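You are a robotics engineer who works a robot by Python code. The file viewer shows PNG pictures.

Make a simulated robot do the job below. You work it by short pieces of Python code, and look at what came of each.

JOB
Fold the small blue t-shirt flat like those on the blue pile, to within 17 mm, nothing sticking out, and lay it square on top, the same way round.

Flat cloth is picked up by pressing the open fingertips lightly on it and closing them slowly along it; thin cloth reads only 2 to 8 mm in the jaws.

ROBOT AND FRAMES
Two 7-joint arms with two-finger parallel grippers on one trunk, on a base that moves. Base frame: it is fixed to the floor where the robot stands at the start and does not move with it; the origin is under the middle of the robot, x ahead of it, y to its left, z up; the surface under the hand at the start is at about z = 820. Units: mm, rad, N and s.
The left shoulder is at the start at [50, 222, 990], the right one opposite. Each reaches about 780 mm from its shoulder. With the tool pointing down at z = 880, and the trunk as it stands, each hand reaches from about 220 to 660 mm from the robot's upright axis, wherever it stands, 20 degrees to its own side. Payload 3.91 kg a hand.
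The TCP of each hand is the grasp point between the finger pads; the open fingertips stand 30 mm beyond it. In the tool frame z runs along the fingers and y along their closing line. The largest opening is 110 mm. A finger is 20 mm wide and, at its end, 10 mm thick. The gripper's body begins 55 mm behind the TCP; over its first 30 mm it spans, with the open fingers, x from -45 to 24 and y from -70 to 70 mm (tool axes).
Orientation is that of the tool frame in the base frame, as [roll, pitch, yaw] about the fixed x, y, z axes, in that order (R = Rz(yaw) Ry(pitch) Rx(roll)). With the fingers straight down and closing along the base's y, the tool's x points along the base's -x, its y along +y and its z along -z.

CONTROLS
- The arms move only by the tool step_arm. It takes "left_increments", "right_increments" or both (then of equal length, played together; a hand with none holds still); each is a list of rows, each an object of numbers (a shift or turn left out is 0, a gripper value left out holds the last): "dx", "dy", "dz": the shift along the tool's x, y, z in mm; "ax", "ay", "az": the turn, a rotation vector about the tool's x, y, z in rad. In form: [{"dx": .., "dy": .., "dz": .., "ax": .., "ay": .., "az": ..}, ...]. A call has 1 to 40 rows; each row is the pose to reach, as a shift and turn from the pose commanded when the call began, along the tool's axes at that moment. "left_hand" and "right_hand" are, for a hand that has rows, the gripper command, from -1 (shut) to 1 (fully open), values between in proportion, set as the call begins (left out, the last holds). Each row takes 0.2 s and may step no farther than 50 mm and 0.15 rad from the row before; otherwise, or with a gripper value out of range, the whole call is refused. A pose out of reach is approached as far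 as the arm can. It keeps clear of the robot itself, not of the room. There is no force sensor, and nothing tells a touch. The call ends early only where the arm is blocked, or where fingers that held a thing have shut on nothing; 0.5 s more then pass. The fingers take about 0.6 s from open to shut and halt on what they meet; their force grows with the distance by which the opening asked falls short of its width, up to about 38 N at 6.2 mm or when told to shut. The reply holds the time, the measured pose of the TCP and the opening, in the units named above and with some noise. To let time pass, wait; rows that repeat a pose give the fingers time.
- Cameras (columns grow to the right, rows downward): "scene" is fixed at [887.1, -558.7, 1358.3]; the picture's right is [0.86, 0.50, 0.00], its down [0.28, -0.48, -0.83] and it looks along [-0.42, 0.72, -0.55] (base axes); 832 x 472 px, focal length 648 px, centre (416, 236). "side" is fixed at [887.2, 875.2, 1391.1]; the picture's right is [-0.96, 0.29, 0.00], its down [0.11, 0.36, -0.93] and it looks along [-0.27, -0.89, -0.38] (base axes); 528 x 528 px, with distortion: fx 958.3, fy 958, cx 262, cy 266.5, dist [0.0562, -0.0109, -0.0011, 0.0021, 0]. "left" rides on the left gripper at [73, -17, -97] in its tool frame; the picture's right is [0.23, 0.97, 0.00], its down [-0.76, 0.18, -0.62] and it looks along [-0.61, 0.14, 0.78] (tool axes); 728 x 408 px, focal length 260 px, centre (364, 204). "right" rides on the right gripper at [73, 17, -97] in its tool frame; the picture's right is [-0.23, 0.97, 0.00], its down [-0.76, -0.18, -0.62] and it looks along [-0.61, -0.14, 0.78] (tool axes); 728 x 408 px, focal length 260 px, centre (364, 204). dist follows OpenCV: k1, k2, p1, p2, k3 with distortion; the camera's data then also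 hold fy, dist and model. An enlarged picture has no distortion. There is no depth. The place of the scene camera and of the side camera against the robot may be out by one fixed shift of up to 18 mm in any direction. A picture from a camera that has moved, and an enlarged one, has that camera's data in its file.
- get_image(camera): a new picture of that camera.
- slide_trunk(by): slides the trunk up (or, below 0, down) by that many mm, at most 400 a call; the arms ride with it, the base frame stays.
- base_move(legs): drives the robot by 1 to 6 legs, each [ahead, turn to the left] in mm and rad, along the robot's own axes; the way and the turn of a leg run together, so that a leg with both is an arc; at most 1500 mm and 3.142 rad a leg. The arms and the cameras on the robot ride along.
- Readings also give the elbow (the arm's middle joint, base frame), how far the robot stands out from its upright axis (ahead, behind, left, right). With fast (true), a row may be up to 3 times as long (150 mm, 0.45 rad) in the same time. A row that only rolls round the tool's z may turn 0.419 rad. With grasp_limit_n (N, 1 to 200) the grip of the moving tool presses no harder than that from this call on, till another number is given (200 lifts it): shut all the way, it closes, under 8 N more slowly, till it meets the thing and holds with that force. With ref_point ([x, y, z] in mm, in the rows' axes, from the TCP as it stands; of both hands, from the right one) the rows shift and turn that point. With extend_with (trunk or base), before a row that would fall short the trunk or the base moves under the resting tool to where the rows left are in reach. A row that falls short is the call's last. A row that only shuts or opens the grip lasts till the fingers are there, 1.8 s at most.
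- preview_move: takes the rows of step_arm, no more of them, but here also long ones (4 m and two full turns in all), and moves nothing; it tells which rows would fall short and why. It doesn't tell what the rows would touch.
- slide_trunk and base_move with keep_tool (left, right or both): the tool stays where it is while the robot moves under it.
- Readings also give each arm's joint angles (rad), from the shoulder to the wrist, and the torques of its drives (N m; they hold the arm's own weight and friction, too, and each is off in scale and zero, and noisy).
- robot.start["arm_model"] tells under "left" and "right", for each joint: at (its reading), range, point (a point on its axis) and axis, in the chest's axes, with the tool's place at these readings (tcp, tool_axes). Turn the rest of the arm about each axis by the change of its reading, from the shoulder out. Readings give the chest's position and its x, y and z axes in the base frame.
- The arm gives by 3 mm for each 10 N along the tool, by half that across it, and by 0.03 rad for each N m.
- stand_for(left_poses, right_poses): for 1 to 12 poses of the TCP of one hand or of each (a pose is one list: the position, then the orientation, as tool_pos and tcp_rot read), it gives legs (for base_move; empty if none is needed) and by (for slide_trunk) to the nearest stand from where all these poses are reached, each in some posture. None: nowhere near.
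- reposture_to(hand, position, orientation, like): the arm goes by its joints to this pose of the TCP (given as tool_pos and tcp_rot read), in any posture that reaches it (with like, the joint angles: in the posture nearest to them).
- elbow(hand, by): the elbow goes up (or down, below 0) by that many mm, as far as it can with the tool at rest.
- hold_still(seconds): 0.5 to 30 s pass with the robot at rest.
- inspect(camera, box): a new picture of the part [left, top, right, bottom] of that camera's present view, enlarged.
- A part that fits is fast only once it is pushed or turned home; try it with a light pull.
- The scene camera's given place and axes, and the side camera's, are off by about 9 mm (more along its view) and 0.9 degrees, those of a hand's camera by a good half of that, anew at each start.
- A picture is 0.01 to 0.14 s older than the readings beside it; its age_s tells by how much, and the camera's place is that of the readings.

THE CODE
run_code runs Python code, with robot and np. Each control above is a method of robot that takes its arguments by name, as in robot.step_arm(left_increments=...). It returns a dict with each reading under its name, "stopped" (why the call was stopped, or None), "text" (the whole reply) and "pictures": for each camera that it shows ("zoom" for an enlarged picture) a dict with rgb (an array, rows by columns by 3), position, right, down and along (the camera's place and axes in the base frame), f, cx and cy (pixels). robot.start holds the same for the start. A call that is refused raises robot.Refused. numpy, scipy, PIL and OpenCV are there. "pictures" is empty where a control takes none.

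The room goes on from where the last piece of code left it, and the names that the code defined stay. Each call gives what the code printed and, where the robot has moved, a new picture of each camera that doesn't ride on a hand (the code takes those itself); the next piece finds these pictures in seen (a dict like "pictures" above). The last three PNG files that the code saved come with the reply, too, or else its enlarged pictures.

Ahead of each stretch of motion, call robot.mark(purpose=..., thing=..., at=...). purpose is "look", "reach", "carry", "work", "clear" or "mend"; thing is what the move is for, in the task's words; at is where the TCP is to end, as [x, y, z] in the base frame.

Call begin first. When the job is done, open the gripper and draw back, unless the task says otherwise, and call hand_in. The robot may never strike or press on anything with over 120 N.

Request:
begin()

```text
The code runs in /workdir/runs/start0.
t: 0.0
left_tool_pos: [473.1, 111.9, 1087.3]
left_tcp_rot: [-3.142, 0.0, -3.14]
left_grip_width: 110.0
left_joint angles: [2.478, 0.218, -2.206, 1.079, -0.649, 1.735, -2.499]
left_joint torques: [10.71, 0.83, 2.41, -4.83, 0.21, 0.06, 0.06]
left_elbow: [240.0, 271.0, 1214.0]
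right_tool_pos: [466.7, -202.1, 1131.3]
right_tcp_rot: [3.142, 0.002, -3.142]
right_grip_width: 110.0
right_joint angles: [2.576, 0.332, -2.332, 1.004, -0.648, 1.859, -2.707]
right_joint torques: [10.81, -1.16, 3.2, -3.75, 0.04, 0.03, -0.04]
right_elbow: [215.0, -306.0, 1224.0]
trunk travel left (down, up): [-232.0, 251.0]
robot x, y, heading: [-2.8, 3.4, 0.004]
stands out: [520.0, 290.0, 350.0, 380.0]
chest position: [0.0, -0.0, 989.9]
chest axes: [[1.0, 0.0, 0.0], [0.0, 1.0, 0.0], [0.0, 0.0, 1.0]]
at 0 s; pictures: scene, side
```

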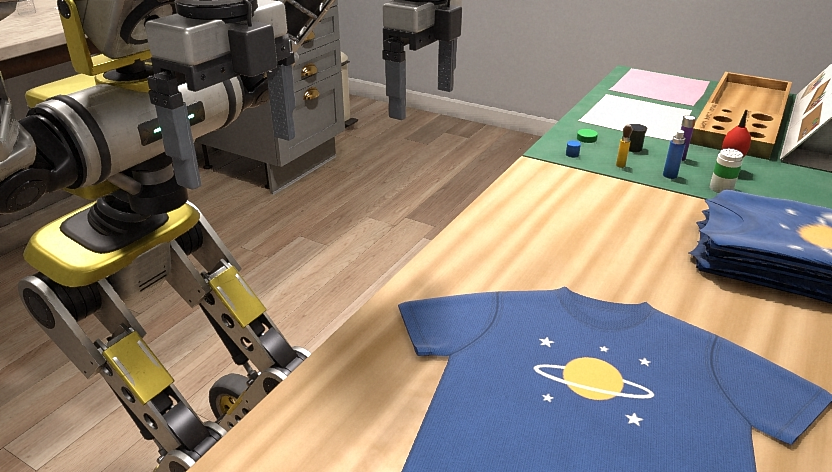

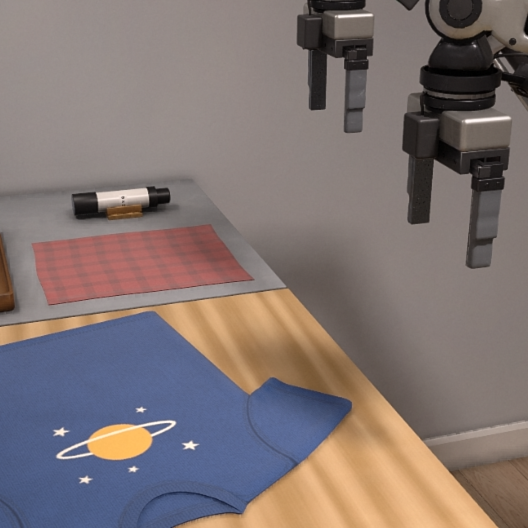

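```python
from PIL import Image
import json
print(robot.start.keys())
print(robot.start["arm_model"])
P={}
for c in ["left","right","scene","side"]:
    r=robot.get_image(camera=c)
    p=r["pictures"][c]; P[c]=p
    print(c,{k:v for k,v in p.items() if k!='rgb'})
    Image.fromarray(p['rgb']).save(f"s0_{c}.png")
for c in ["left","right"]:
    Image.fromarray(P[c]['rgb']).resize((1456,816),Image.LANCZOS).save(f"b0_{c}.png")
```

```text
dict_keys(['stopped', 'text', 't', 'left_tool_pos', 'left_tcp_rot', 'left_grip_width', 'left_joint angles', 'left_joint torques', 'left_elbow', 'right_tool_pos', 'right_tcp_rot', 'right_grip_width', 'right_joint angles', 'right_joint torques', 'right_elbow', 'trunk travel left (down, up)', 'robot x, y, heading', 'stands out', 'chest position', 'chest axes', 'pictures', 'arm_model'])
{'left': {'at': [2.47924, 0.21782, -2.2054, 1.07826, -0.64944, 1.73451, -2.49879], 'range': [[-1.15192, 2.96706], [-0.40143, 2.56563], [-2.56563, 2.56563], [0.03491, 2.51327], [-2.86234, 2.86234], [-2.00713, 2.00713], [-3.00197, 3.00197]], 'point': [[50.0, 157.8, 0.0], [50.0, 222.2, 0.0], [103.6, 241.5, 68.7], [240.2, 270.8, 224.6], [318.2, 227.6, 255.4], [472.9, 111.9, 287.4], [472.9, 111.9, 232.4]], 'axis': [[0.0, -1.0, 0.0], [-0.7885, 0.0, 0.615], [-0.6005, -0.216, -0.7699], [0.5563, 0.5788, -0.5963], [-0.7901, 0.5907, -0.1637], [0.5987, 0.8009, 0.0003], [-0.0008, 0.0002, 1.0]], 'slides': [False, False, False, False, False, False, False], 'tcp': [473.0, 111.9, 97.4], 'tool_axes': [[-1.0, -0.0009, -0.0008], [-0.0009, 1.0, -0.0002], [0.0008, -0.0002, -1.0]]}, 'right': {'at': [2.57593, 0.33196, -2.33106, 1.00444, -0.64717, 1.85808, -2.70718], 'range': [[-1.15192, 2.96706], [-0.40143, 2.56563], [-2.56563, 2.56563], [0.03491, 2.51327], [-2.86234, 2.86234], [-2.00713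, 2.00713], [-3.00197, 3.00197]], 'point': [[50.0, -157.8, 0.0], [50.0, -222.2, 0.0], [95.2, -251.3, 71.3], [215.0, -305.5, 234.1], [296.1, -281.2, 275.7], [466.4, -202.3, 331.4], [466.5, -202.2, 276.4]], 'axis': [[0.0, -1.0, 0.0], [0.8442, 0.0, -0.536], [0.5068, -0.3259, 0.7981], [-0.4913, 0.6515, 0.578], [0.8697, 0.4032, 0.2848], [-0.4206, 0.9072, 0.0001], [0.0014, 0.0008, -1.0]], 'slides': [False, False, False, False, False, False, False], 'tcp': [466.7, -202.1, 141.4], 'tool_axes': [[-1.0, 0.0003, -0.0014], [0.0003, 1.0, 0.0008], [0.0014, 0.0008, -1.0]]}}
left {'position': array([ 400.6,   94.8, 1183.7]), 'right': array([-2.287e-01,  9.735e-01,  1.000e-04]), 'down': array([0.7613, 0.1787, 0.6234]), 'along': array([ 0.6068,  0.1427, -0.7819]), 'f': 260.1, 'cx': 364.0, 'cy': 204.0, 'age_s': 0.02}
right {'position': array([ 393.1, -185.7, 1228.7]), 'right': array([0.2272, 0.9739, 0.0015]), 'down': array([ 0.7609, -0.1785,  0.6238]), 'along': array([ 0.6079, -0.1406, -0.7815]), 'f': 260.1, 'cx': 364.0, 'cy': 204.0, 'age_s': 0.043}
scene {'position': array([ 887.1, -558.7, 1358.3]), 'right': array([0.864 , 0.5035, 0.    ]), 'down': array([ 0.2779, -0.4768, -0.8339]), 'along': array([-0.4199,  0.7205, -0.5519]), 'f': 648.4, 'cx': 416.0, 'cy': 236.0, 'age_s': 0.05}
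side {'position': array([ 887.2,  875.2, 1391.1]), 'right': array([-0.9562,  0.2926,  0.    ]), 'down': array([ 0.1104,  0.3607, -0.9261]), 'along': array([-0.271 , -0.8856, -0.3773]), 'f': 958.3, 'cx': 262.0, 'cy': 266.5, 'fy': 958.0, 'dist': array([ 0.0562, -0.0109, -0.0011,  0.0021,  0.    ]), 'model': 'radial', 'age_s': 0.051}
at 0 s; pictures: s0_side.png, b0_left.png, b0_right.png
```

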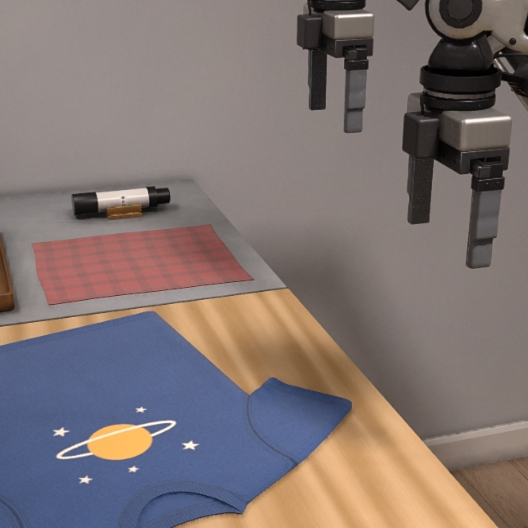

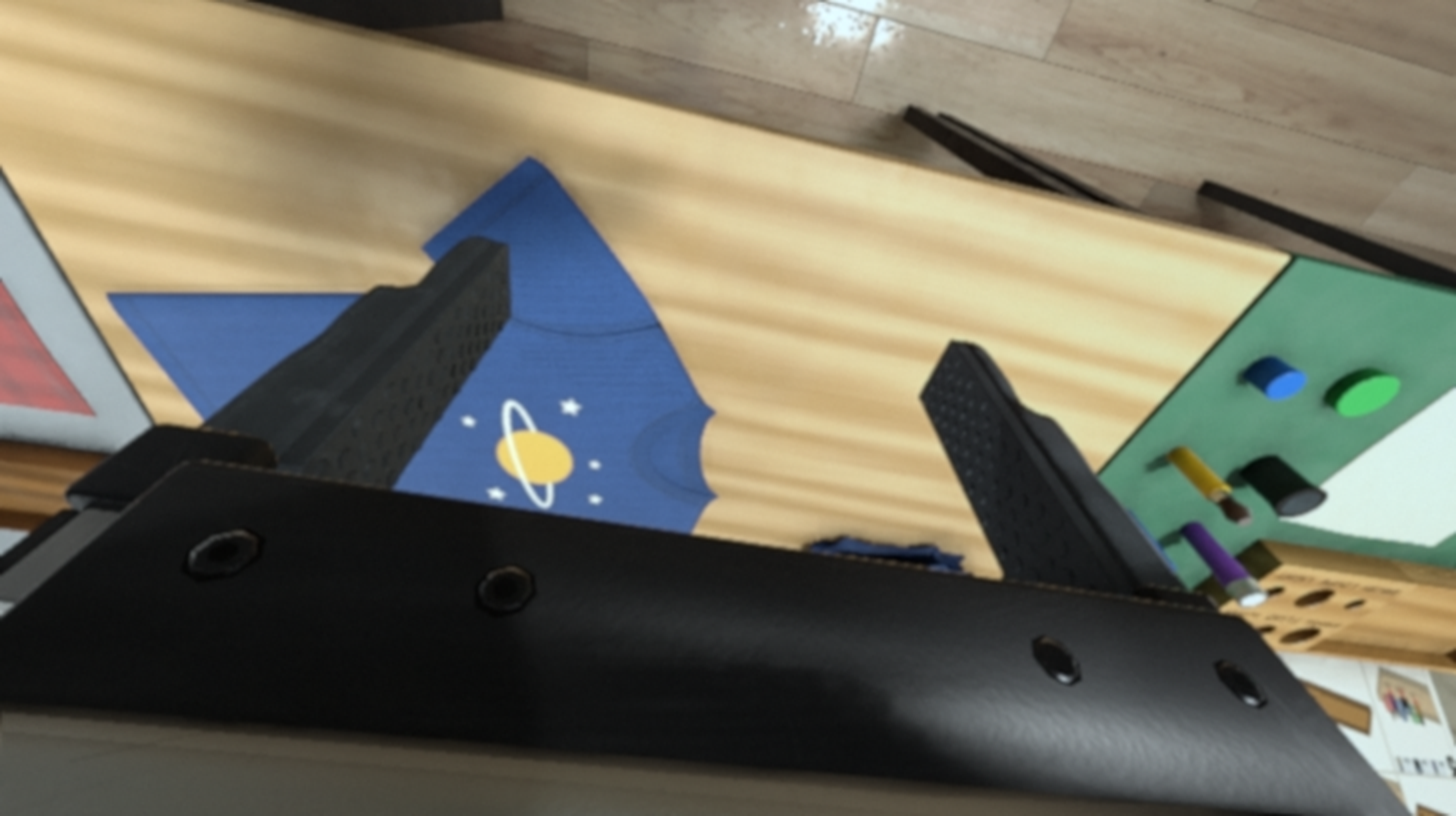

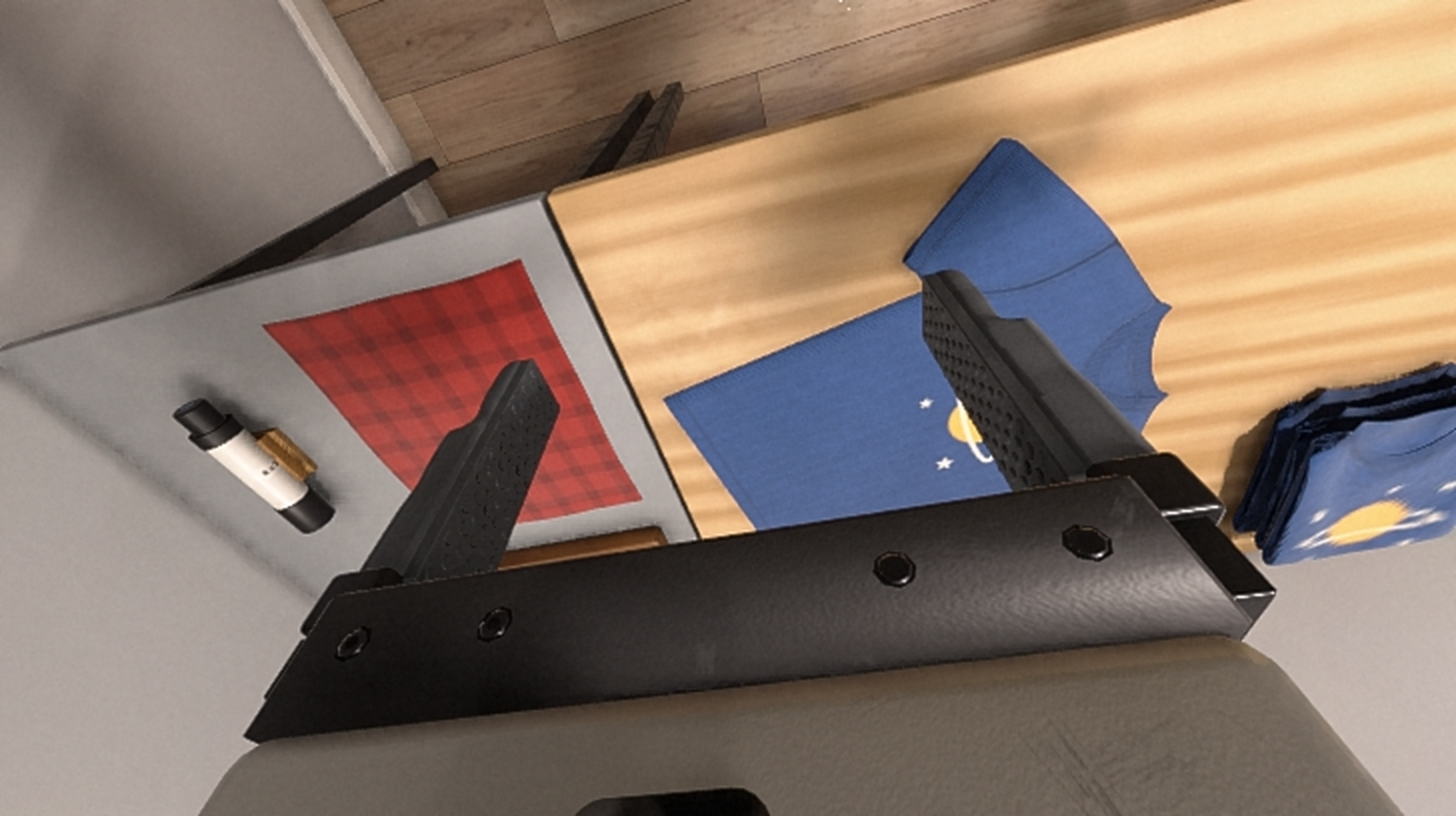

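```python
import cv2
def ray(p,u,v):
    x=(u-p['cx'])/p['f']; y=(v-p['cy'])/p.get('fy',p['f'])
    if 'dist' in p and p['dist'] is not None:
        K=np.array([[p['f'],0,p['cx']],[0,p.get('fy',p['f']),p['cy']],[0,0,1.]])
        x,y=cv2.undistortPoints(np.array([[[u,v]]],float),K,np.array(p['dist']))[0,0]
    d=np.array(p['along'])+x*np.array(p['right'])+y*np.array(p['down'])
    return np.array(p['position'],float),d/np.linalg.norm(d)
def onz(p,u,v,z=820):
    o,d=ray(p,u,v); return o+d*(z-o[2])/d[2]
def proj(p,X):
    X=np.atleast_2d(np.array(X,float))-np.array(p['position'])
    c=np.stack([X@p['right'],X@p['down'],X@p['along']],1)
    x=c[:,0]/c[:,2]; y=c[:,1]/c[:,2]
    if 'dist' in p and p['dist'] is not None:
        k1,k2,p1,p2,k3=p['dist']; r2=x*x+y*y; k=1+k1*r2+k2*r2**2+k3*r2**3
        x,y=x*k+2*p1*x*y+p2*(r2+2*x*x), y*k+p1*(r2+2*y*y)+2*p2*x*y
    return np.stack([p['cx']+p['f']*x,p['cy']+p.get('fy',p['f'])*y],1)
def tri(obs):
    A=np.zeros((3,3));b=np.zeros(3)
    for p,u,v in obs:
        o,d=ray(p,u,v);M=np.eye(3)-np.outer(d,d);A+=M;b+=M@o
    X=np.linalg.solve(A,b)
    return X,[np.round(proj(p,X)[0]-[u,v],1) for p,u,v in obs]
Z={}
r=robot.inspect(camera="scene",box=[672,170,832,320]); Z['sp']=r['pictures']['zoom']; Image.fromarray(Z['sp']['rgb']).save('z1.png')
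print({k:(v if k!='rgb' else v.shape) for k,v in Z['sp'].items()})
r=robot.inspect(camera="right",box=[598,160,728,290]); Z['rp']=r['pictures']['zoom']; Image.fromarray(Z['rp']['rgb']).save('z2.png')
print({k:(v if k!='rgb' else v.shape) for k,v in Z['rp'].items()})
r=robot.inspect(camera="scene",box=[380,250,832,472]); Z['ss']=r['pictures']['zoom']; Image.fromarray(Z['ss']['rgb']).save('z3.png')
print({k:(v if k!='rgb' else v.shape) for k,v in Z['ss'].items()})
```

```text
{'position': array([ 887.1, -558.7, 1358.3]), 'right': array([0.864 , 0.5035, 0.    ]), 'down': array([ 0.2779, -0.4768, -0.8339]), 'along': array([-0.4199,  0.7205, -0.5519]), 'f': 2040.3, 'cx': -477.0, 'cy': 207.7, 'age_s': 0.05, 'rgb': (472, 832, 3)}
{'position': array([ 393.1, -185.7, 1228.7]), 'right': array([0.2272, 0.9739, 0.0015]), 'down': array([ 0.7609, -0.1785,  0.6238]), 'along': array([ 0.6079, -0.1406, -0.7815]), 'f': 816.2, 'cx': -414.4, 'cy': 138.1, 'age_s': 0.043, 'rgb': (408, 728, 3)}
{'position': array([ 887.1, -558.7, 1358.3]), 'right': array([0.864 , 0.5035, 0.    ]), 'down': array([ 0.2779, -0.4768, -0.8339]), 'along': array([-0.4199,  0.7205, -0.5519]), 'f': 1193.5, 'cx': 66.3, 'cy': 37.6, 'age_s': 0.05, 'rgb': (472, 832, 3)}
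at 0 s; pictures: z1.png, z2.png, z3.png
```

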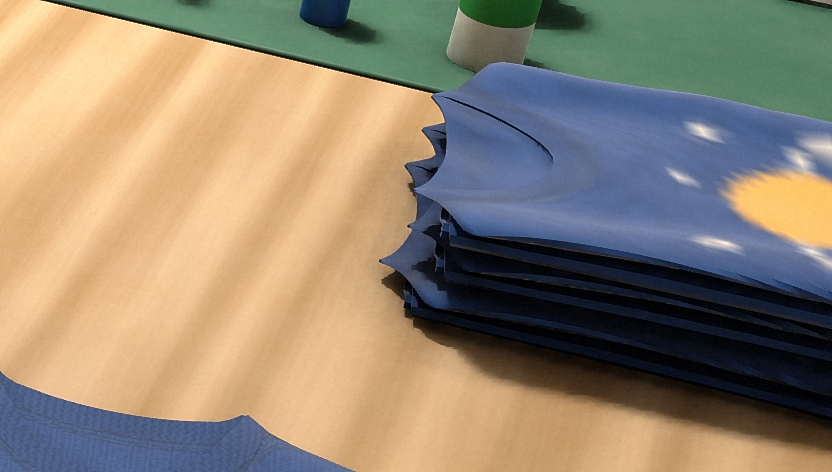

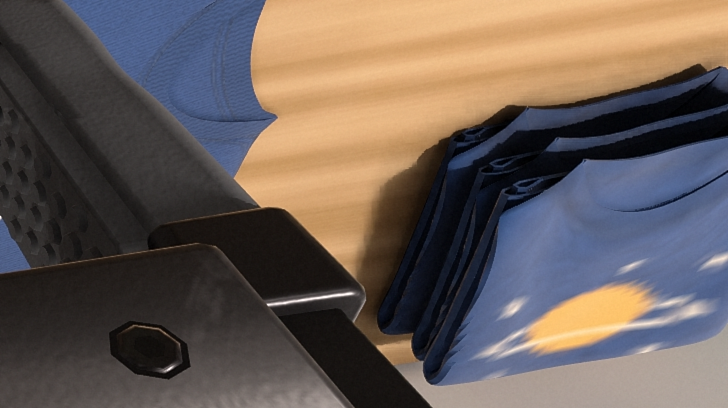

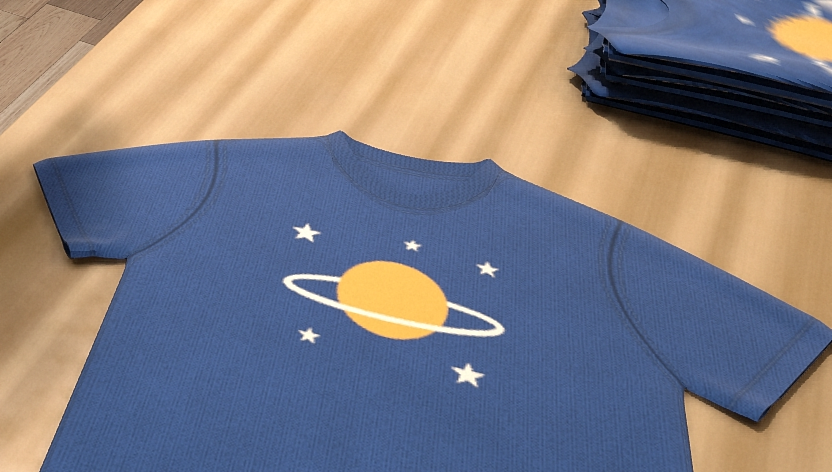

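```python
np.set_printoptions(suppress=True,precision=1,linewidth=160)
S,D,L,R=P['scene'],P['side'],P['left'],P['right']
pts={
'nearSleeveTop':[(S,399,305),(D,352,402),(L,531/2,157/2),(R,1005/2,138/2)],
'nearSleeveBot':[(S,418,355),(D,273,377),(L,422/2,247/2),(R,903/2,260/2)],
'neckNear':[(S,565,287),(D,243,514),(L,715/2,411/2),(R,1171/2,307/2)],
'neckFar':[(S,646,302),(L,718/2,496/2),(R,1167/2,394/2)],
'hemNear':[(D,154,311),(L,108/2,294/2),(R,665/2,398/2)],
'starLL':[(S,547,398),(D,140,409.5),(L,469/2,421/2),(R,926/2,403/2)],
'starLR':[(S,634,419),(D,61,432),(L,497/2,494/2),(R,944/2,464/2)],
'starUL':[(S,546,342),(D,191,445),(L,570/2,407/2)],
'starUR':[(S,645,362),(D,86,480),(L,595/2,499/2)],
}
for k,o in pts.items():
    X,res=tri(o); print(k,X,res); print('    ',[onz(p,u,v,823)[:2] for p,u,v in o])
print('table edge',onz(S,524,156),onz(S,190,472),onz(D,288,288),onz(R,548/2,193/2),onz(L,1290/2,257/2))
print('far sleeve',onz(S,790,445,823),onz(S,832,394,823),onz(S,752,428,823), onz(S,447,357,823))
print('far table edge',onz(R,1330/2,560/2),onz(R,1225/2,548/2))
r=robot.inspect(camera="side",box=[100,440,280,528]); Z['a']=r['pictures']['zoom']; Image.fromarray(Z['a']['rgb']).save('z1.png')
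r=robot.inspect(camera="side",box=[220,350,370,470]); Z['b']=r['pictures']['zoom']; Image.fromarray(Z['b']['rgb']).save('z2.png')
r=robot.inspect(camera="scene",box=[700,370,832,460]); Z['c']=r['pictures']['zoom']; Image.fromarray(Z['c']['rgb']).save('z3.png')
```

```text
nearSleeveTop [518.1  -9.1 822.6] [array([-15.3,  -6.1]), array([-7.5, 10.2]), array([0.2, 7.1]), array([2.5, 1.1])]
     [array([542. , -10.1]), array([501.5, -27.4]), array([509.2,  -9.2]), array([515.8, -12.8])]
nearSleeveBot [591.1 -82.9 829. ] [array([-15.8,  -6.1]), array([-8.6,  9. ]), array([-0.3,  4.2]), array([2.4, 1.2])]
     [array([609. , -76.9]), array([ 571.3, -111.4]), array([587.7, -84.7]), array([591.1, -85. ])]
neckNear [694.4 146.8 817.9] [array([-11.1,  -6.7]), array([-11.1,  12.1]), array([-2.6,  1.2]), array([1.2, 1.4])]
     [array([714.2, 133.7]), array([681. , 138.7]), array([686.5, 150.1]), array([687.3, 139.9])]
neckFar [812.5 181.4 803.9] [array([-0.5,  0.1]), array([ 0.4, -1.1]), array([0.2, 1.5])]
     [array([815.5, 156.3]), array([795.2, 177. ]), array([789.7, 163.5])]
hemNear [ 676.4 -313.6  832.7] [array([1.8, 2.7]), array([-2.5,  1.5]), array([-0.2,  0.5])]
     [array([ 673.5, -343.7]), array([ 680.4, -320.1]), array([ 682.3, -316.1])]
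starLL [750.8 -65.7 825. ] [array([-11.3,  -4.4]), array([-6.2,  7.3]), array([-1.3,  1.4]), array([0.6, 2. ])]
     [array([763.2, -63.6]), array([740.7, -82.7]), array([748.7, -64.1]), array([747.3, -66.2])]
starLR [841.7 -46.1 825.5] [array([-10.1,  -5.1]), array([-7.5,  6.4]), array([-1.9,  0. ]), array([0.6, 1.7])]
     [array([852.4, -45.2]), array([832.4, -60.9]), array([843.8, -43.4]), array([838.8, -46.7])]
starUL [715.6  22.  824.6] [array([-10.9,  -6.4]), array([-9.8,  8.4]), array([-1.6,  2.1])]
     [array([730.6,  19.6]), array([701.5,   6.8]), array([711.4,  24.2])]
starUR [829.6  50.  824.4] [array([-9.2, -7. ]), array([-10.5,   7.5]), array([-2.4,  0.5])]
     [array([841.5,  45.4]), array([817.8,  38.2]), array([828.6,  54.6])]
table edge [515.1 476.1 820. ] [ 497.  -324.9  820. ] [ 464.8 -372.3  820. ] [ 477.5 -344.4  820. ] [453.  526.4 820. ]
far sleeve [996.7   0.4 823. ] [1030.4   98.7  823. ] [960.9   4.3 823. ] [639.9 -62.7 823. ]
far table edge [1140.8  453.4  820. ] [1080.6  309.5  820. ]
at 0 s; pictures: z1.png, z2.png, z3.png
```

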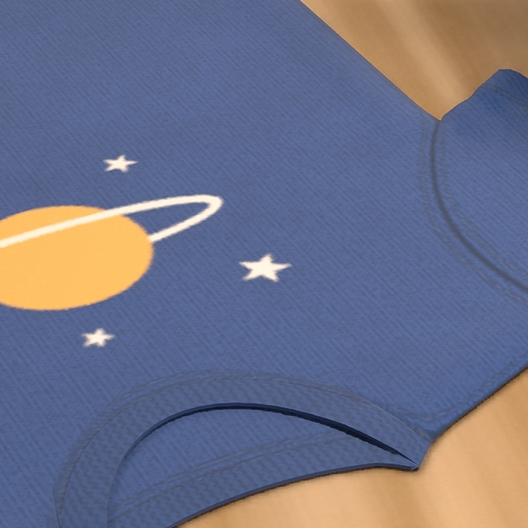

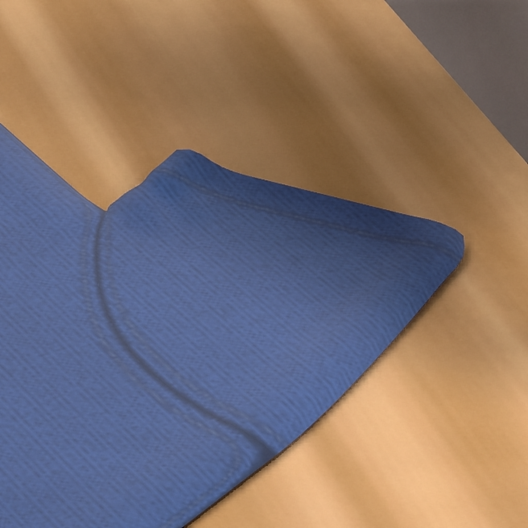

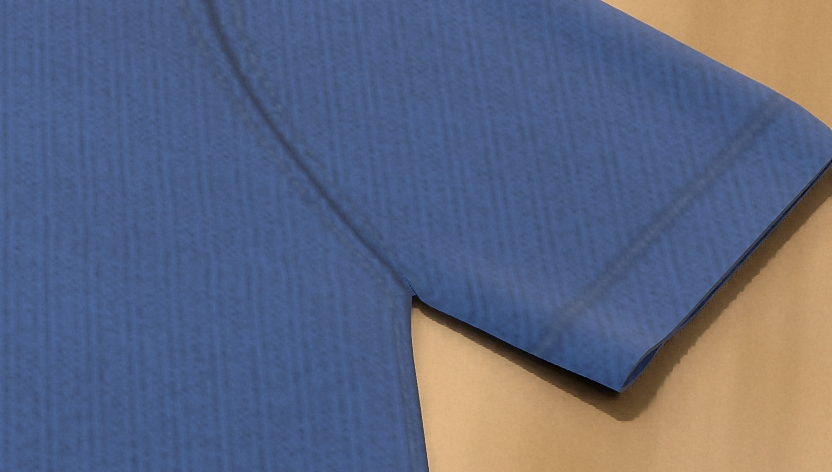

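```python
def zoom(cam,box,fn=None):
    r=robot.inspect(camera=cam,box=[int(b) for b in box]); z=r['pictures']['zoom']; z['cam']=cam
    z['rd']={k:r[k] for k in r if k.endswith('tool_pos') or k.endswith('tcp_rot') or k.endswith('grip_width')}
    if fn: Image.fromarray(z['rgb']).save(fn)
    return z
Z['sfL']=zoom('scene',[350,40,500,125],'z1.png')
Z['sfR']=zoom('scene',[150,105,310,196],'z2.png')
Z['df']=zoom('side',[290,60,510,280],'z3.png')
print(Z['df']['rd'])
```

```text
{}
at 0 s; pictures: z1.png, z2.png, z3.png
```

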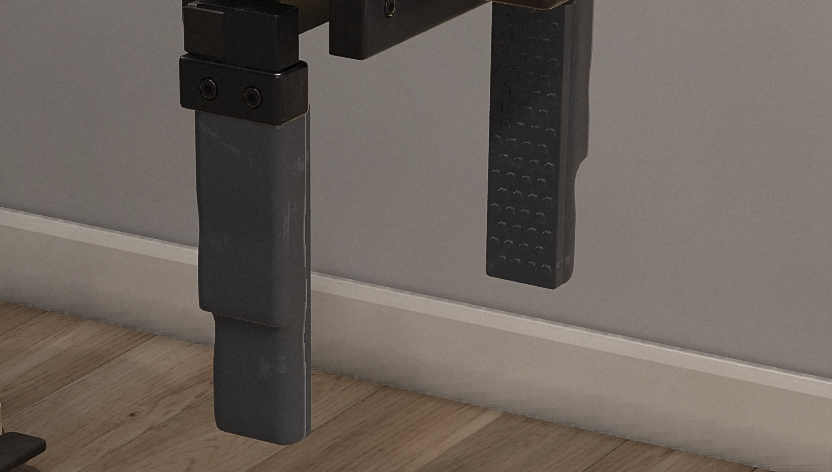

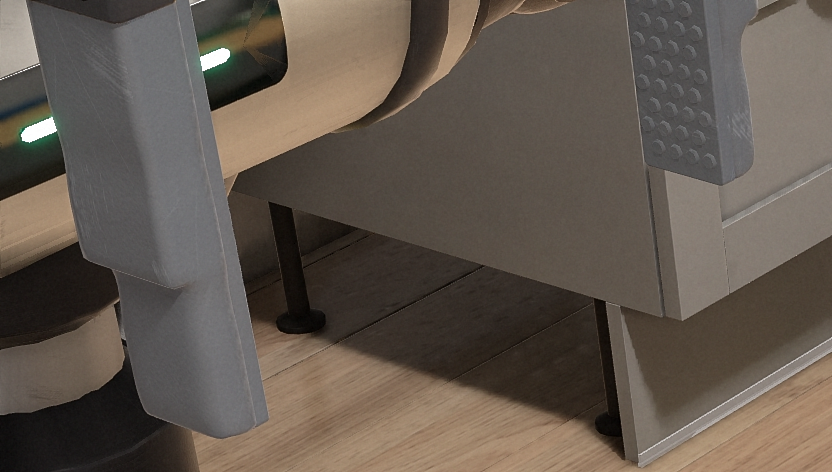

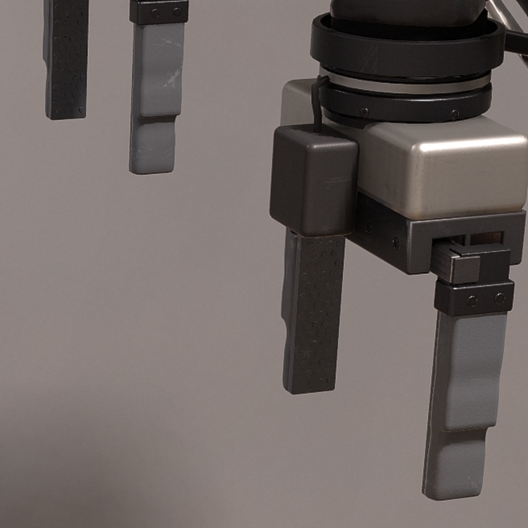

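```python
Z['L1']=zoom('left',[190,60,400,270],'z1.png')
Z['R1']=zoom('right',[430,55,610,245],'z2.png')
Z['R2']=zoom('right',[220,80,380,230],'z3.png')
Z['L2']=zoom('left',[390,110,690,310],'z4.png')
def two(a,b,fn,s=2):
    im=np.concatenate([a,b],0); Image.fromarray(im).resize((im.shape[1]*s,im.shape[0]*s),Image.LANCZOS).save(fn)
for k in ['L1','R1','R2','L2']:
    Image.fromarray(Z[k]['rgb']).resize((1456,816),Image.LANCZOS).save(k+'.png')
```

```text
at 0 s; pictures: R1.png, R2.png, L2.png
```

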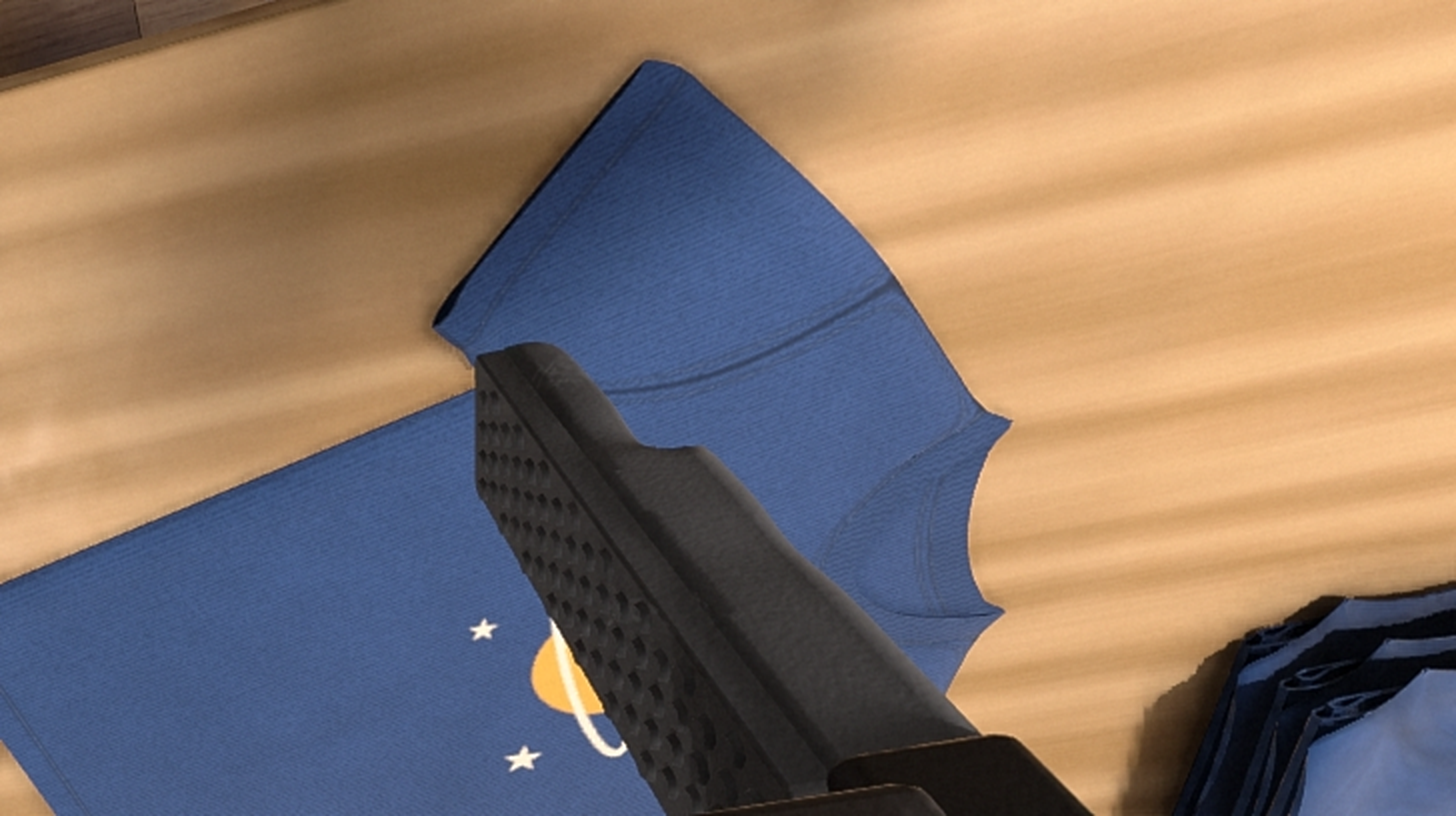

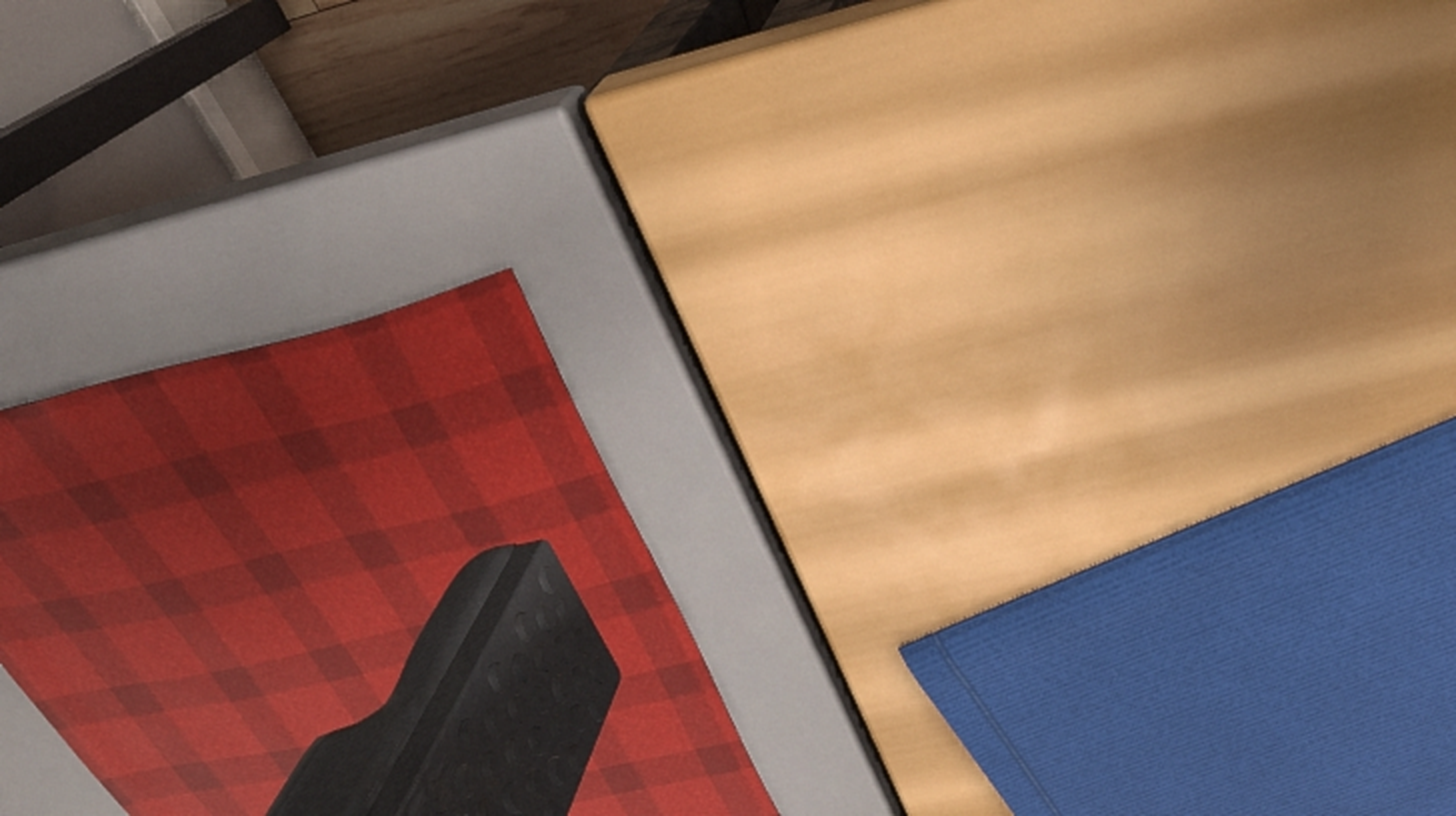

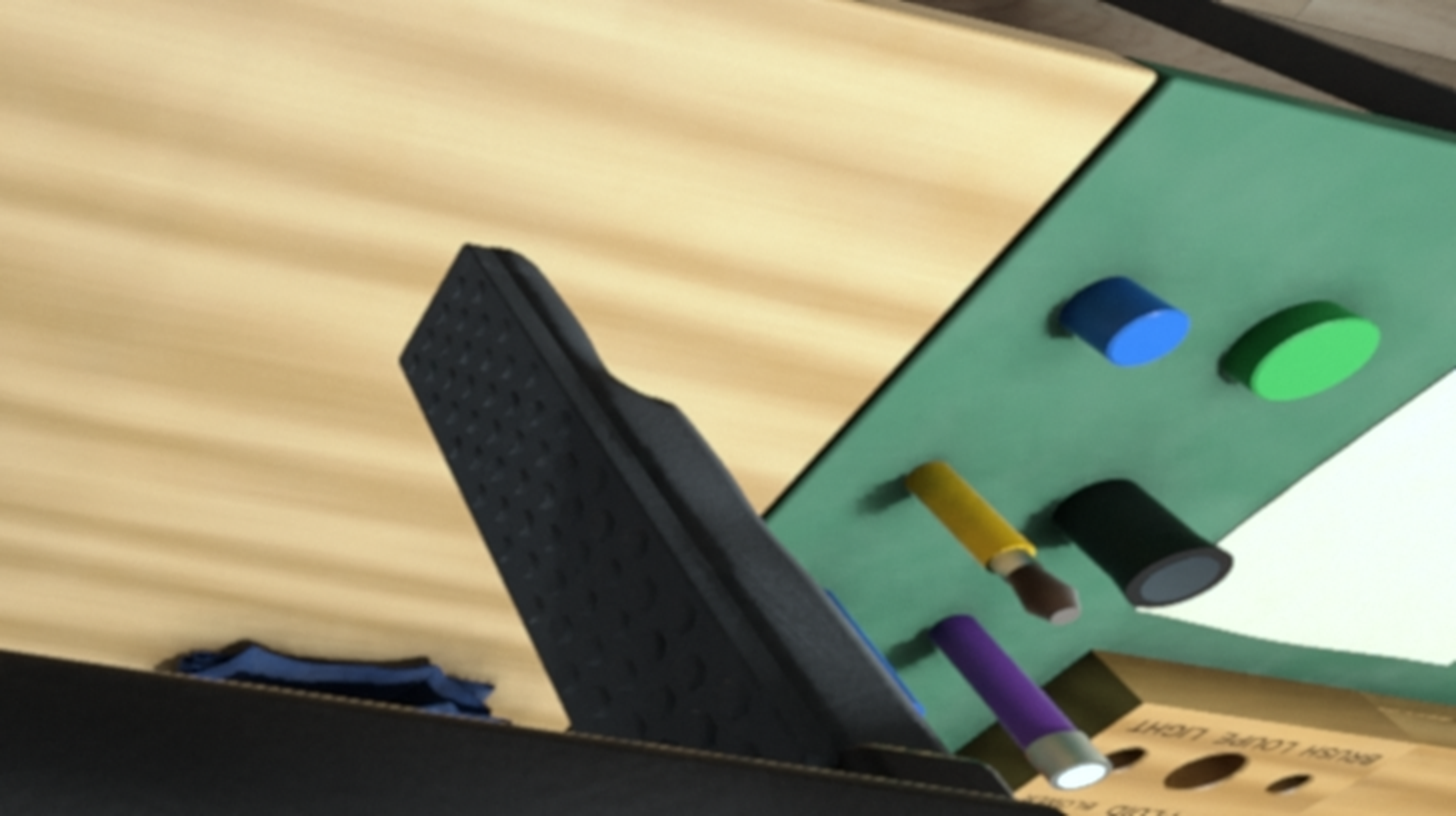

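View /workdir/runs/start0/L1.png

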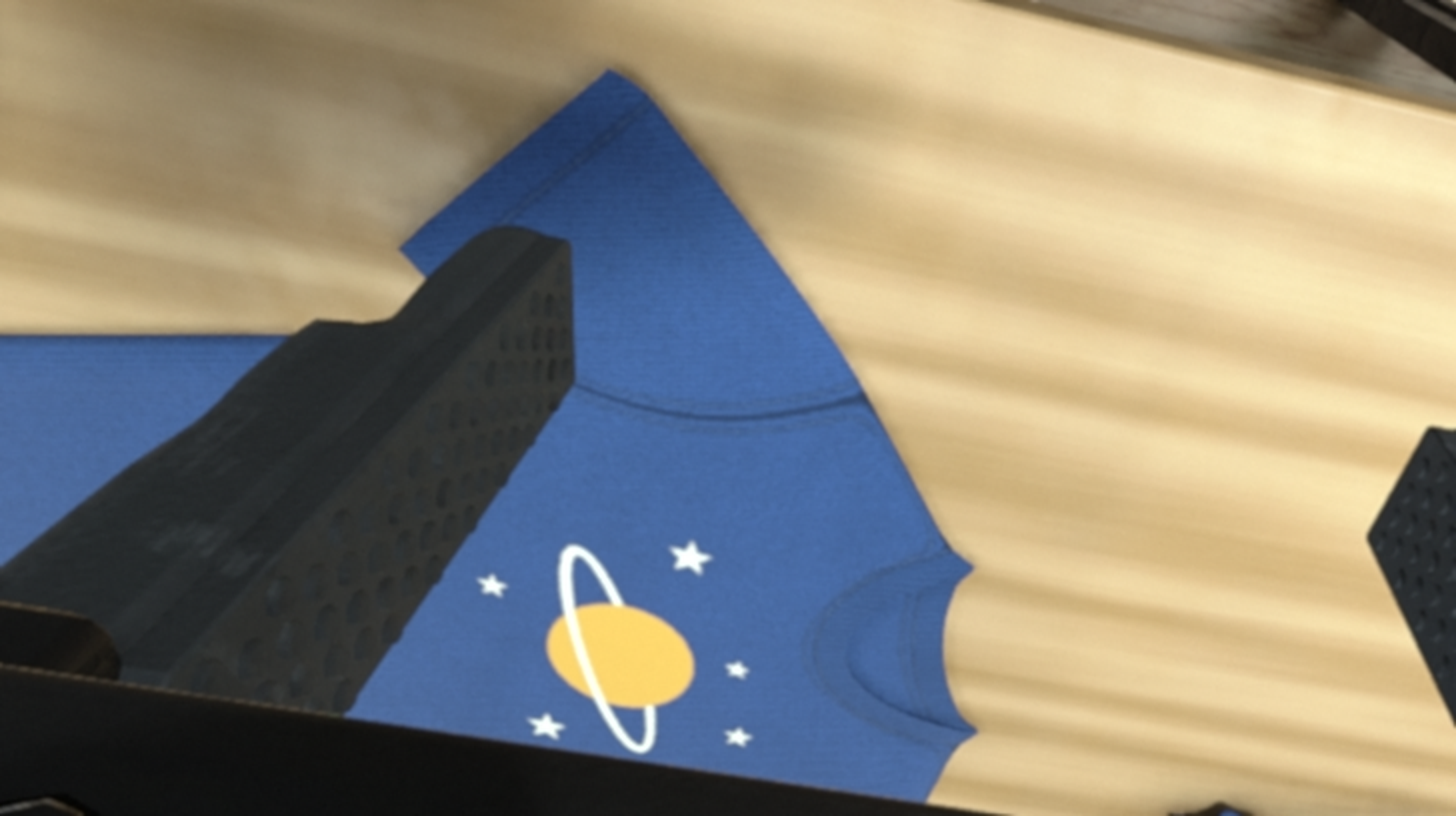

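```python
Z['s2']=zoom('scene',[510,95,710,185],'z1.png')
Z['d2']=zoom('side',[20,200,300,400],'z2.png')
Z['d3']=zoom('side',[40,380,260,528],'z3.png')
```

```text
at 0 s; pictures: z1.png, z2.png, z3.png
```

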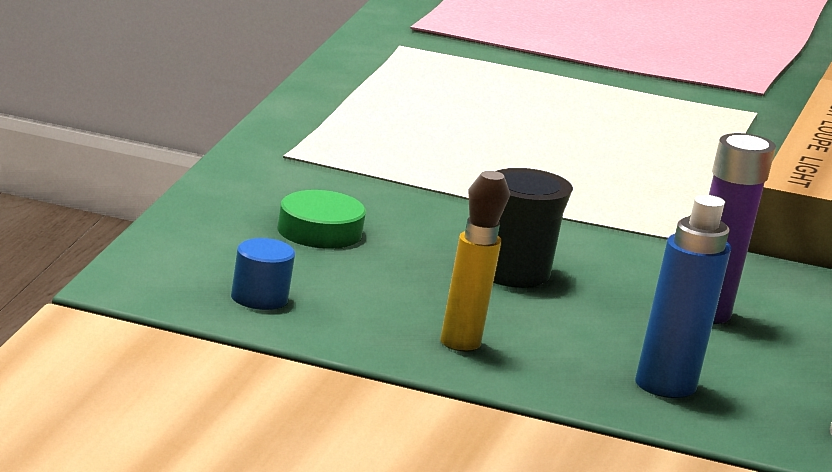

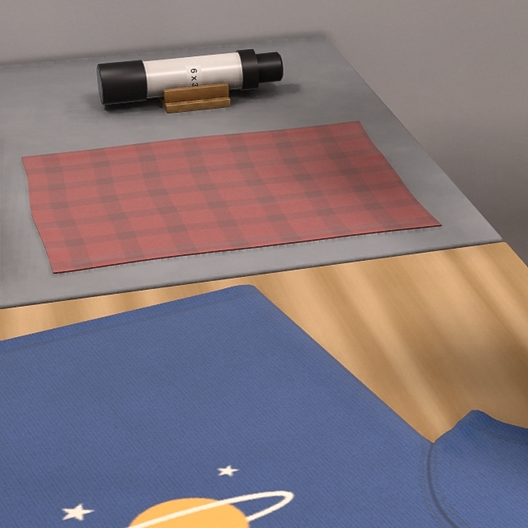

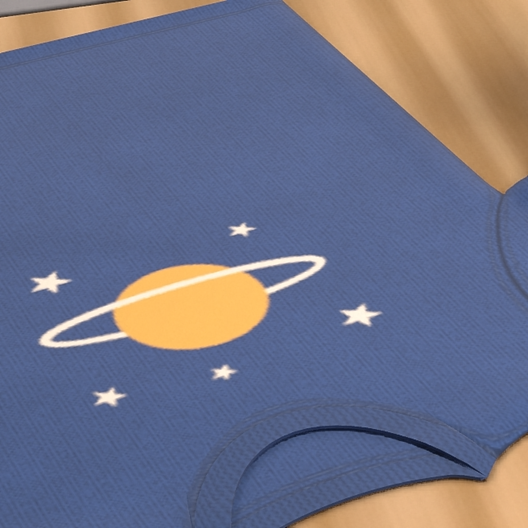

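```python
from scipy.spatial.transform import Rotation as Rot
from scipy.optimize import least_squares
for k,c in dict(sp='scene',ss='scene',rp='right',a='side',b='side',c='scene').items(): Z[k]['cam']=c
for c in P: P[c]['cam']=c
def Rm(rpy): return Rot.from_euler('xyz',rpy).as_matrix()
st=robot.start
TL=(np.array(st['left_tool_pos']),Rm(st['left_tcp_rot'])); TR=(np.array(st['right_tool_pos']),Rm(st['right_tcp_rot']))
def tp(T,x,y,z): return T[0]+T[1]@np.array([x,y,z])
def corr(p,c):
    # c: shift (cam axes) , rotvec (cam axes)
    A=np.stack([p['right'],p['down'],p['along']],1)
    U,_,Vt=np.linalg.svd(A);A=U@Vt
    q=dict(p); q['position']=np.array(p['position'])+A@c[:3]
    B=A@Rot.from_rotvec(c[3:]).as_matrix()
    q['right'],q['down'],q['along']=B[:,0],B[:,1],B[:,2]
    return q
h=lambda k,u,v:(Z[k],u/2,v/2)
f=lambda k,u,v:(Z[k],u,v)
# tool x=+10 is base -x
known=[
 (tp(TL,10,55,30),f('sfL',486,275)),(tp(TL,-10,55,30),f('sfL',555,289)),(tp(TL,-10,-55,30),f('sfL',311,433)),
 (tp(TR,10,55,30),f('sfR',646,165)),(tp(TR,-10,55,30),f('sfR',721,185)),(tp(TR,-10,-55,30),f('sfR',269,420)),
 (tp(TL,10,-55,30),f('df',334,391)),(tp(TL,-10,-55,30),f('df',291,394)),(tp(TL,-10,55,30),f('df',422,493)),
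 (tp(TR,10,-55,30),f('df',86,118)),(tp(TR,-10,-55,30),f('df',51,120)),
 (tp(TL,10,-55,30),h('L1',570,240)),(tp(TL,-10,-55,30),h('L1',576,384)),(tp(TL,10,55,30),h('L2',466,243)),(tp(TL,-10,55,30),h('L2',399,360)),
 (tp(TR,10,55,30),h('R1',475,356)),(tp(TR,-10,55,30),h('R1',476,490)),(tp(TR,10,-55,30),h('R2',545,540)),(tp(TR,-10,-55,30),h('R2',621,677)),
]
feat={
'starLL':[f('ss',309,335.5),f('d3',241.5,230),h('L1',491.5,586),h('R1',484,630)],
'starLR':[f('ss',467.5,375),f('d3',49.5,283),h('L1',546,726),h('R1',523,759)],
'starUL':[f('ss',306.5,233),f('d3',361,315.5),h('L1',690,558)],
'starUM':[f('ss',412.5,245.5),f('d3',223.5,372.5),h('L1',737,670)],
'starUR':[f('ss',487.5,269.5),f('d3',109,397.5),h('L1',738,737)],
'neckN':[f('ss',342,130),f('d3',487,480),h('L1',974,568),h('R1',1013,422)],
'neckF':[f('ss',490,158.5),h('L1',978,731),h('R1',1005,611)],
'slvTop':[f('ss',33,164),f('b',464,236),h('L1',609,69),h('R1',645,61)],
'slvBot':[f('b',177,150),h('L1',399,249),h('R1',433,324)],
'hemN':[f('d2',251,284),h('R2',899,648),(L,108/2,294/2)],
'mat1':[f('d2',442,225),h('R2',512,268)],
'mat2':[f('d2',53,272),(R,642/2,499/2),(L,95/2,415/2)],
'mat3':[f('d2',359,121),(R,263/2,325/2)],
'tabR':[f('d2',507,242),h('R2',590,100)],
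'tabL':[f('s2',49,304),h('L2',1156,76)],
'capB':[f('s2',266,250),h('L2',1148,336)],
'capG':[f('s2',322,207),h('L2',1315,358)],
'purple':[f('s2',748,143),h('L2',1081,775)],
'brush':[f('s2',492,175),h('L2',1065,615)],
'black':[f('s2',531,183),h('L2',1180,578)],
}
cams=['scene','side','left','right']
names=list(feat)
X0=np.array([tri(feat[k])[0] for k in names])
def resid(x,show=False):
    C={c:x[6*i:6*i+6] for i,c in enumerate(cams)}
    X=x[24:].reshape(-1,3); out=[]
    for Xk,(p,u,v) in known:
        q=corr(p,C[p['cam']]); d=np.linalg.norm(Xk-q['position'])
        e=(proj(q,Xk)[0]-[u,v])/p['f']*d
        out+=list(e/(0.8 if p['cam'] in('scene','side') else 0.3))
        if show: print('known',p['cam'],e)
    for k,Xk in zip(names,X):
        es=[]
        for p,u,v in feat[k]:
            q=corr(p,C[p['cam']]); d=np.linalg.norm(Xk-q['position'])
            e=(proj(q,Xk)[0]-[u,v])/p['f']*d; es.append(e)
            out+=list(e/(0.5 if k.startswith('star') else 1.2))
        if show: print(k,Xk,es)
    for c in cams:
        s=(12,0.012) if c in('scene','side') else (4,0.007)
        out+=list(C[c][:3]/s[0])+list(C[c][3:]/s[1])
    return np.array(out)
sol=least_squares(resid,np.r_[np.zeros(24),X0.ravel()],x_scale=np.r_[np.tile([1,1,1,.002,.002,.002],4),np.ones(X0.size)],loss='soft_l1')
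resid(sol.x,True)
CAL={c:sol.x[6*i:6*i+6] for i,c in enumerate(cams)}
for c in cams: print(c,CAL[c][:3],np.degrees(CAL[c][3:])*10)
```

```text
known scene [-0.4 -0.6]
known scene [ 0.  -0.2]
known scene [ 0.7 -0. ]
known scene [-1.2 -0. ]
known scene [-0.2  0.6]
known scene [0.5 0. ]
known side [ 1.  -0.3]
known side [0.6 0.6]
known side [-0.4 -0.1]
known side [ 0.2 -0.6]
known side [-0.1 -0.2]
known left [ 0.2 -0.2]
known left [0.  0.3]
known left [ 0.  -0.4]
known left [-0.5  0.5]
known right [-0.  -0.3]
known right [-0.2  0.3]
known right [-0.1 -0.3]
known right [0.3 0.3]
starLL [745.2 -61.7 824.7] [array([-0. , -0.1]), array([-0.1, -0.1]), array([ 0.2, -0.1]), array([-0.2,  0.1])]
starLR [835.6 -41.9 825. ] [array([-0.,  0.]), array([0.1, 0. ]), array([0.1, 0.1]), array([-0.1,  0. ])]
starUL [708.6  24.7 824.3] [array([-0.1, -0.2]), array([-0.4,  0.1]), array([-0. , -0.2])]
starUM [773.2  49.9 824.8] [array([0.1, 0.1]), array([ 0.1, -0.1]), array([0.1, 0. ])]
starUR [821.6  53.6 824.8] [array([0.1, 0. ]), array([0.2, 0. ]), array([-0.1,  0.1])]
neckN [687.  148.7 822.3] [array([-0.1,  0.6]), array([-0.5, -0.6]), array([ 0.6, -0. ]), array([ 0.2, -0.2])]
neckF [791.2 172.8 823.4] [array([-0.2,  0.3]), array([0. , 0.7]), array([ 0.1, -0.2])]
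slvTop [512.9  -9.8 822.4] [array([0.6, 0.3]), array([-1.1,  0. ]), array([-0.6, -0.4]), array([ 0.6, -0.6])]
slvBot [587.5 -80.7 828.2] [array([-0.7,  0.6]), array([-0.9, -0.8]), array([1.6, 0.2])]
hemN [ 680.9 -314.2  822. ] [array([0.5, 2.4]), array([0.4, 0.9]), array([-0.5, -0. ])]
mat1 [ 516.  -382.8  821.6] [array([-0.4, -0.2]), array([ 0.1, -0.4])]
mat2 [ 815.9 -383.1  822. ] [array([0.6, 0.7]), array([-0.3,  0.5]), array([0. , 0.2])]
mat3 [ 519.8 -630.4  822.3] [array([0.1, 0.1]), array([-0. ,  0.1])]
tabR [ 476.9 -339.7  819.9] [array([-0.6, -0.2]), array([ 0.1, -0.5])]
tabL [460.7 511.7 818.3] [array([ 0.1, -0.1]), array([-0. , -0.1])]
capB [542.1 568.6 843.8] [array([-0.1,  0.2]), array([0.1, 0.1])]
capG [540.2 657.5 832.9] [array([ 0.1, -0.1]), array([-0. , -0.1])]
purple [724.7 662.9 905.2] [array([ 0., -0.]), array([-0., -0.])]
brush [636.6 570.6 902. ] [array([-0.1,  0.2]), array([0.1, 0.1])]
black [635.3 661.4 865.7] [array([-0.1,  0.2]), array([0.1, 0.1])]
scene [-10.7   5.5 -15.9] [ 11.   -9.7 -12.5]
side [-1.2  1.9  7.3] [-4.8 -0.2  2.9]
left [-0.5  0.1 13.3] [ 1.9 -4.1 -0.4]
right [ 0.2 -3.7 -2.4] [-1.1  3.6  3. ]
at 0 s; pictures: none, as the robot has not moved
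```

```python
from PIL import ImageDraw
def cal(p,cam=None): return corr(p,CAL[cam or p['cam']])
def ortho(p,xr,yr,z,s=1.5,grid=50):
    # picture: up = +x, left = +y
    q=cal(p)
    xs=np.arange(xr[1],xr[0],-1/s); ys=np.arange(yr[1],yr[0],-1/s)
    Xg,Yg=np.meshgrid(xs,ys,indexing='ij')
    pts=np.stack([Xg.ravel(),Yg.ravel(),np.full(Xg.size,z)],1)
    uv=proj(q,pts).reshape(Xg.shape+(2,)).astype(np.float32)-0.5
    dep=((pts-q['position'])@q['along']).reshape(Xg.shape); uv[dep<10]=-10
    im=cv2.remap(p['rgb'],uv[...,0],uv[...,1],cv2.INTER_CUBIC)
    I=Image.fromarray(im); d=ImageDraw.Draw(I,'RGBA')
    if grid:
        for x in range(int(np.ceil(xr[0]/grid))*grid,int(xr[1]),grid):
            d.line([(0,(xr[1]-x)*s),(I.width,(xr[1]-x)*s)],fill=(255,255,255,70)); d.text((2,(xr[1]-x)*s),str(x),fill=(255,0,0,255))
        for y in range(int(np.ceil(yr[0]/grid))*grid,int(yr[1]),grid):
            d.line([((yr[1]-y)*s,0),((yr[1]-y)*s,I.height)],fill=(255,255,255,70)); d.text(((yr[1]-y)*s+2,2),str(y),fill=(255,0,0,255))
    return I
ortho(S,(440,1140),(-380,560),823,1.4).save('o1.png')
Z['sp2']=zoom('scene',[685,180,832,310]); Image.fromarray(Z['sp2']['rgb']).resize((1664,944),Image.LANCZOS).save('z1.png')
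Z['rp2']=zoom('right',[608,175,728,290]); Image.fromarray(Z['rp2']['rgb']).resize((1456,816),Image.LANCZOS).save('z2.png')
```

```text
at 0 s; pictures: o1.png, z1.png, z2.png
```

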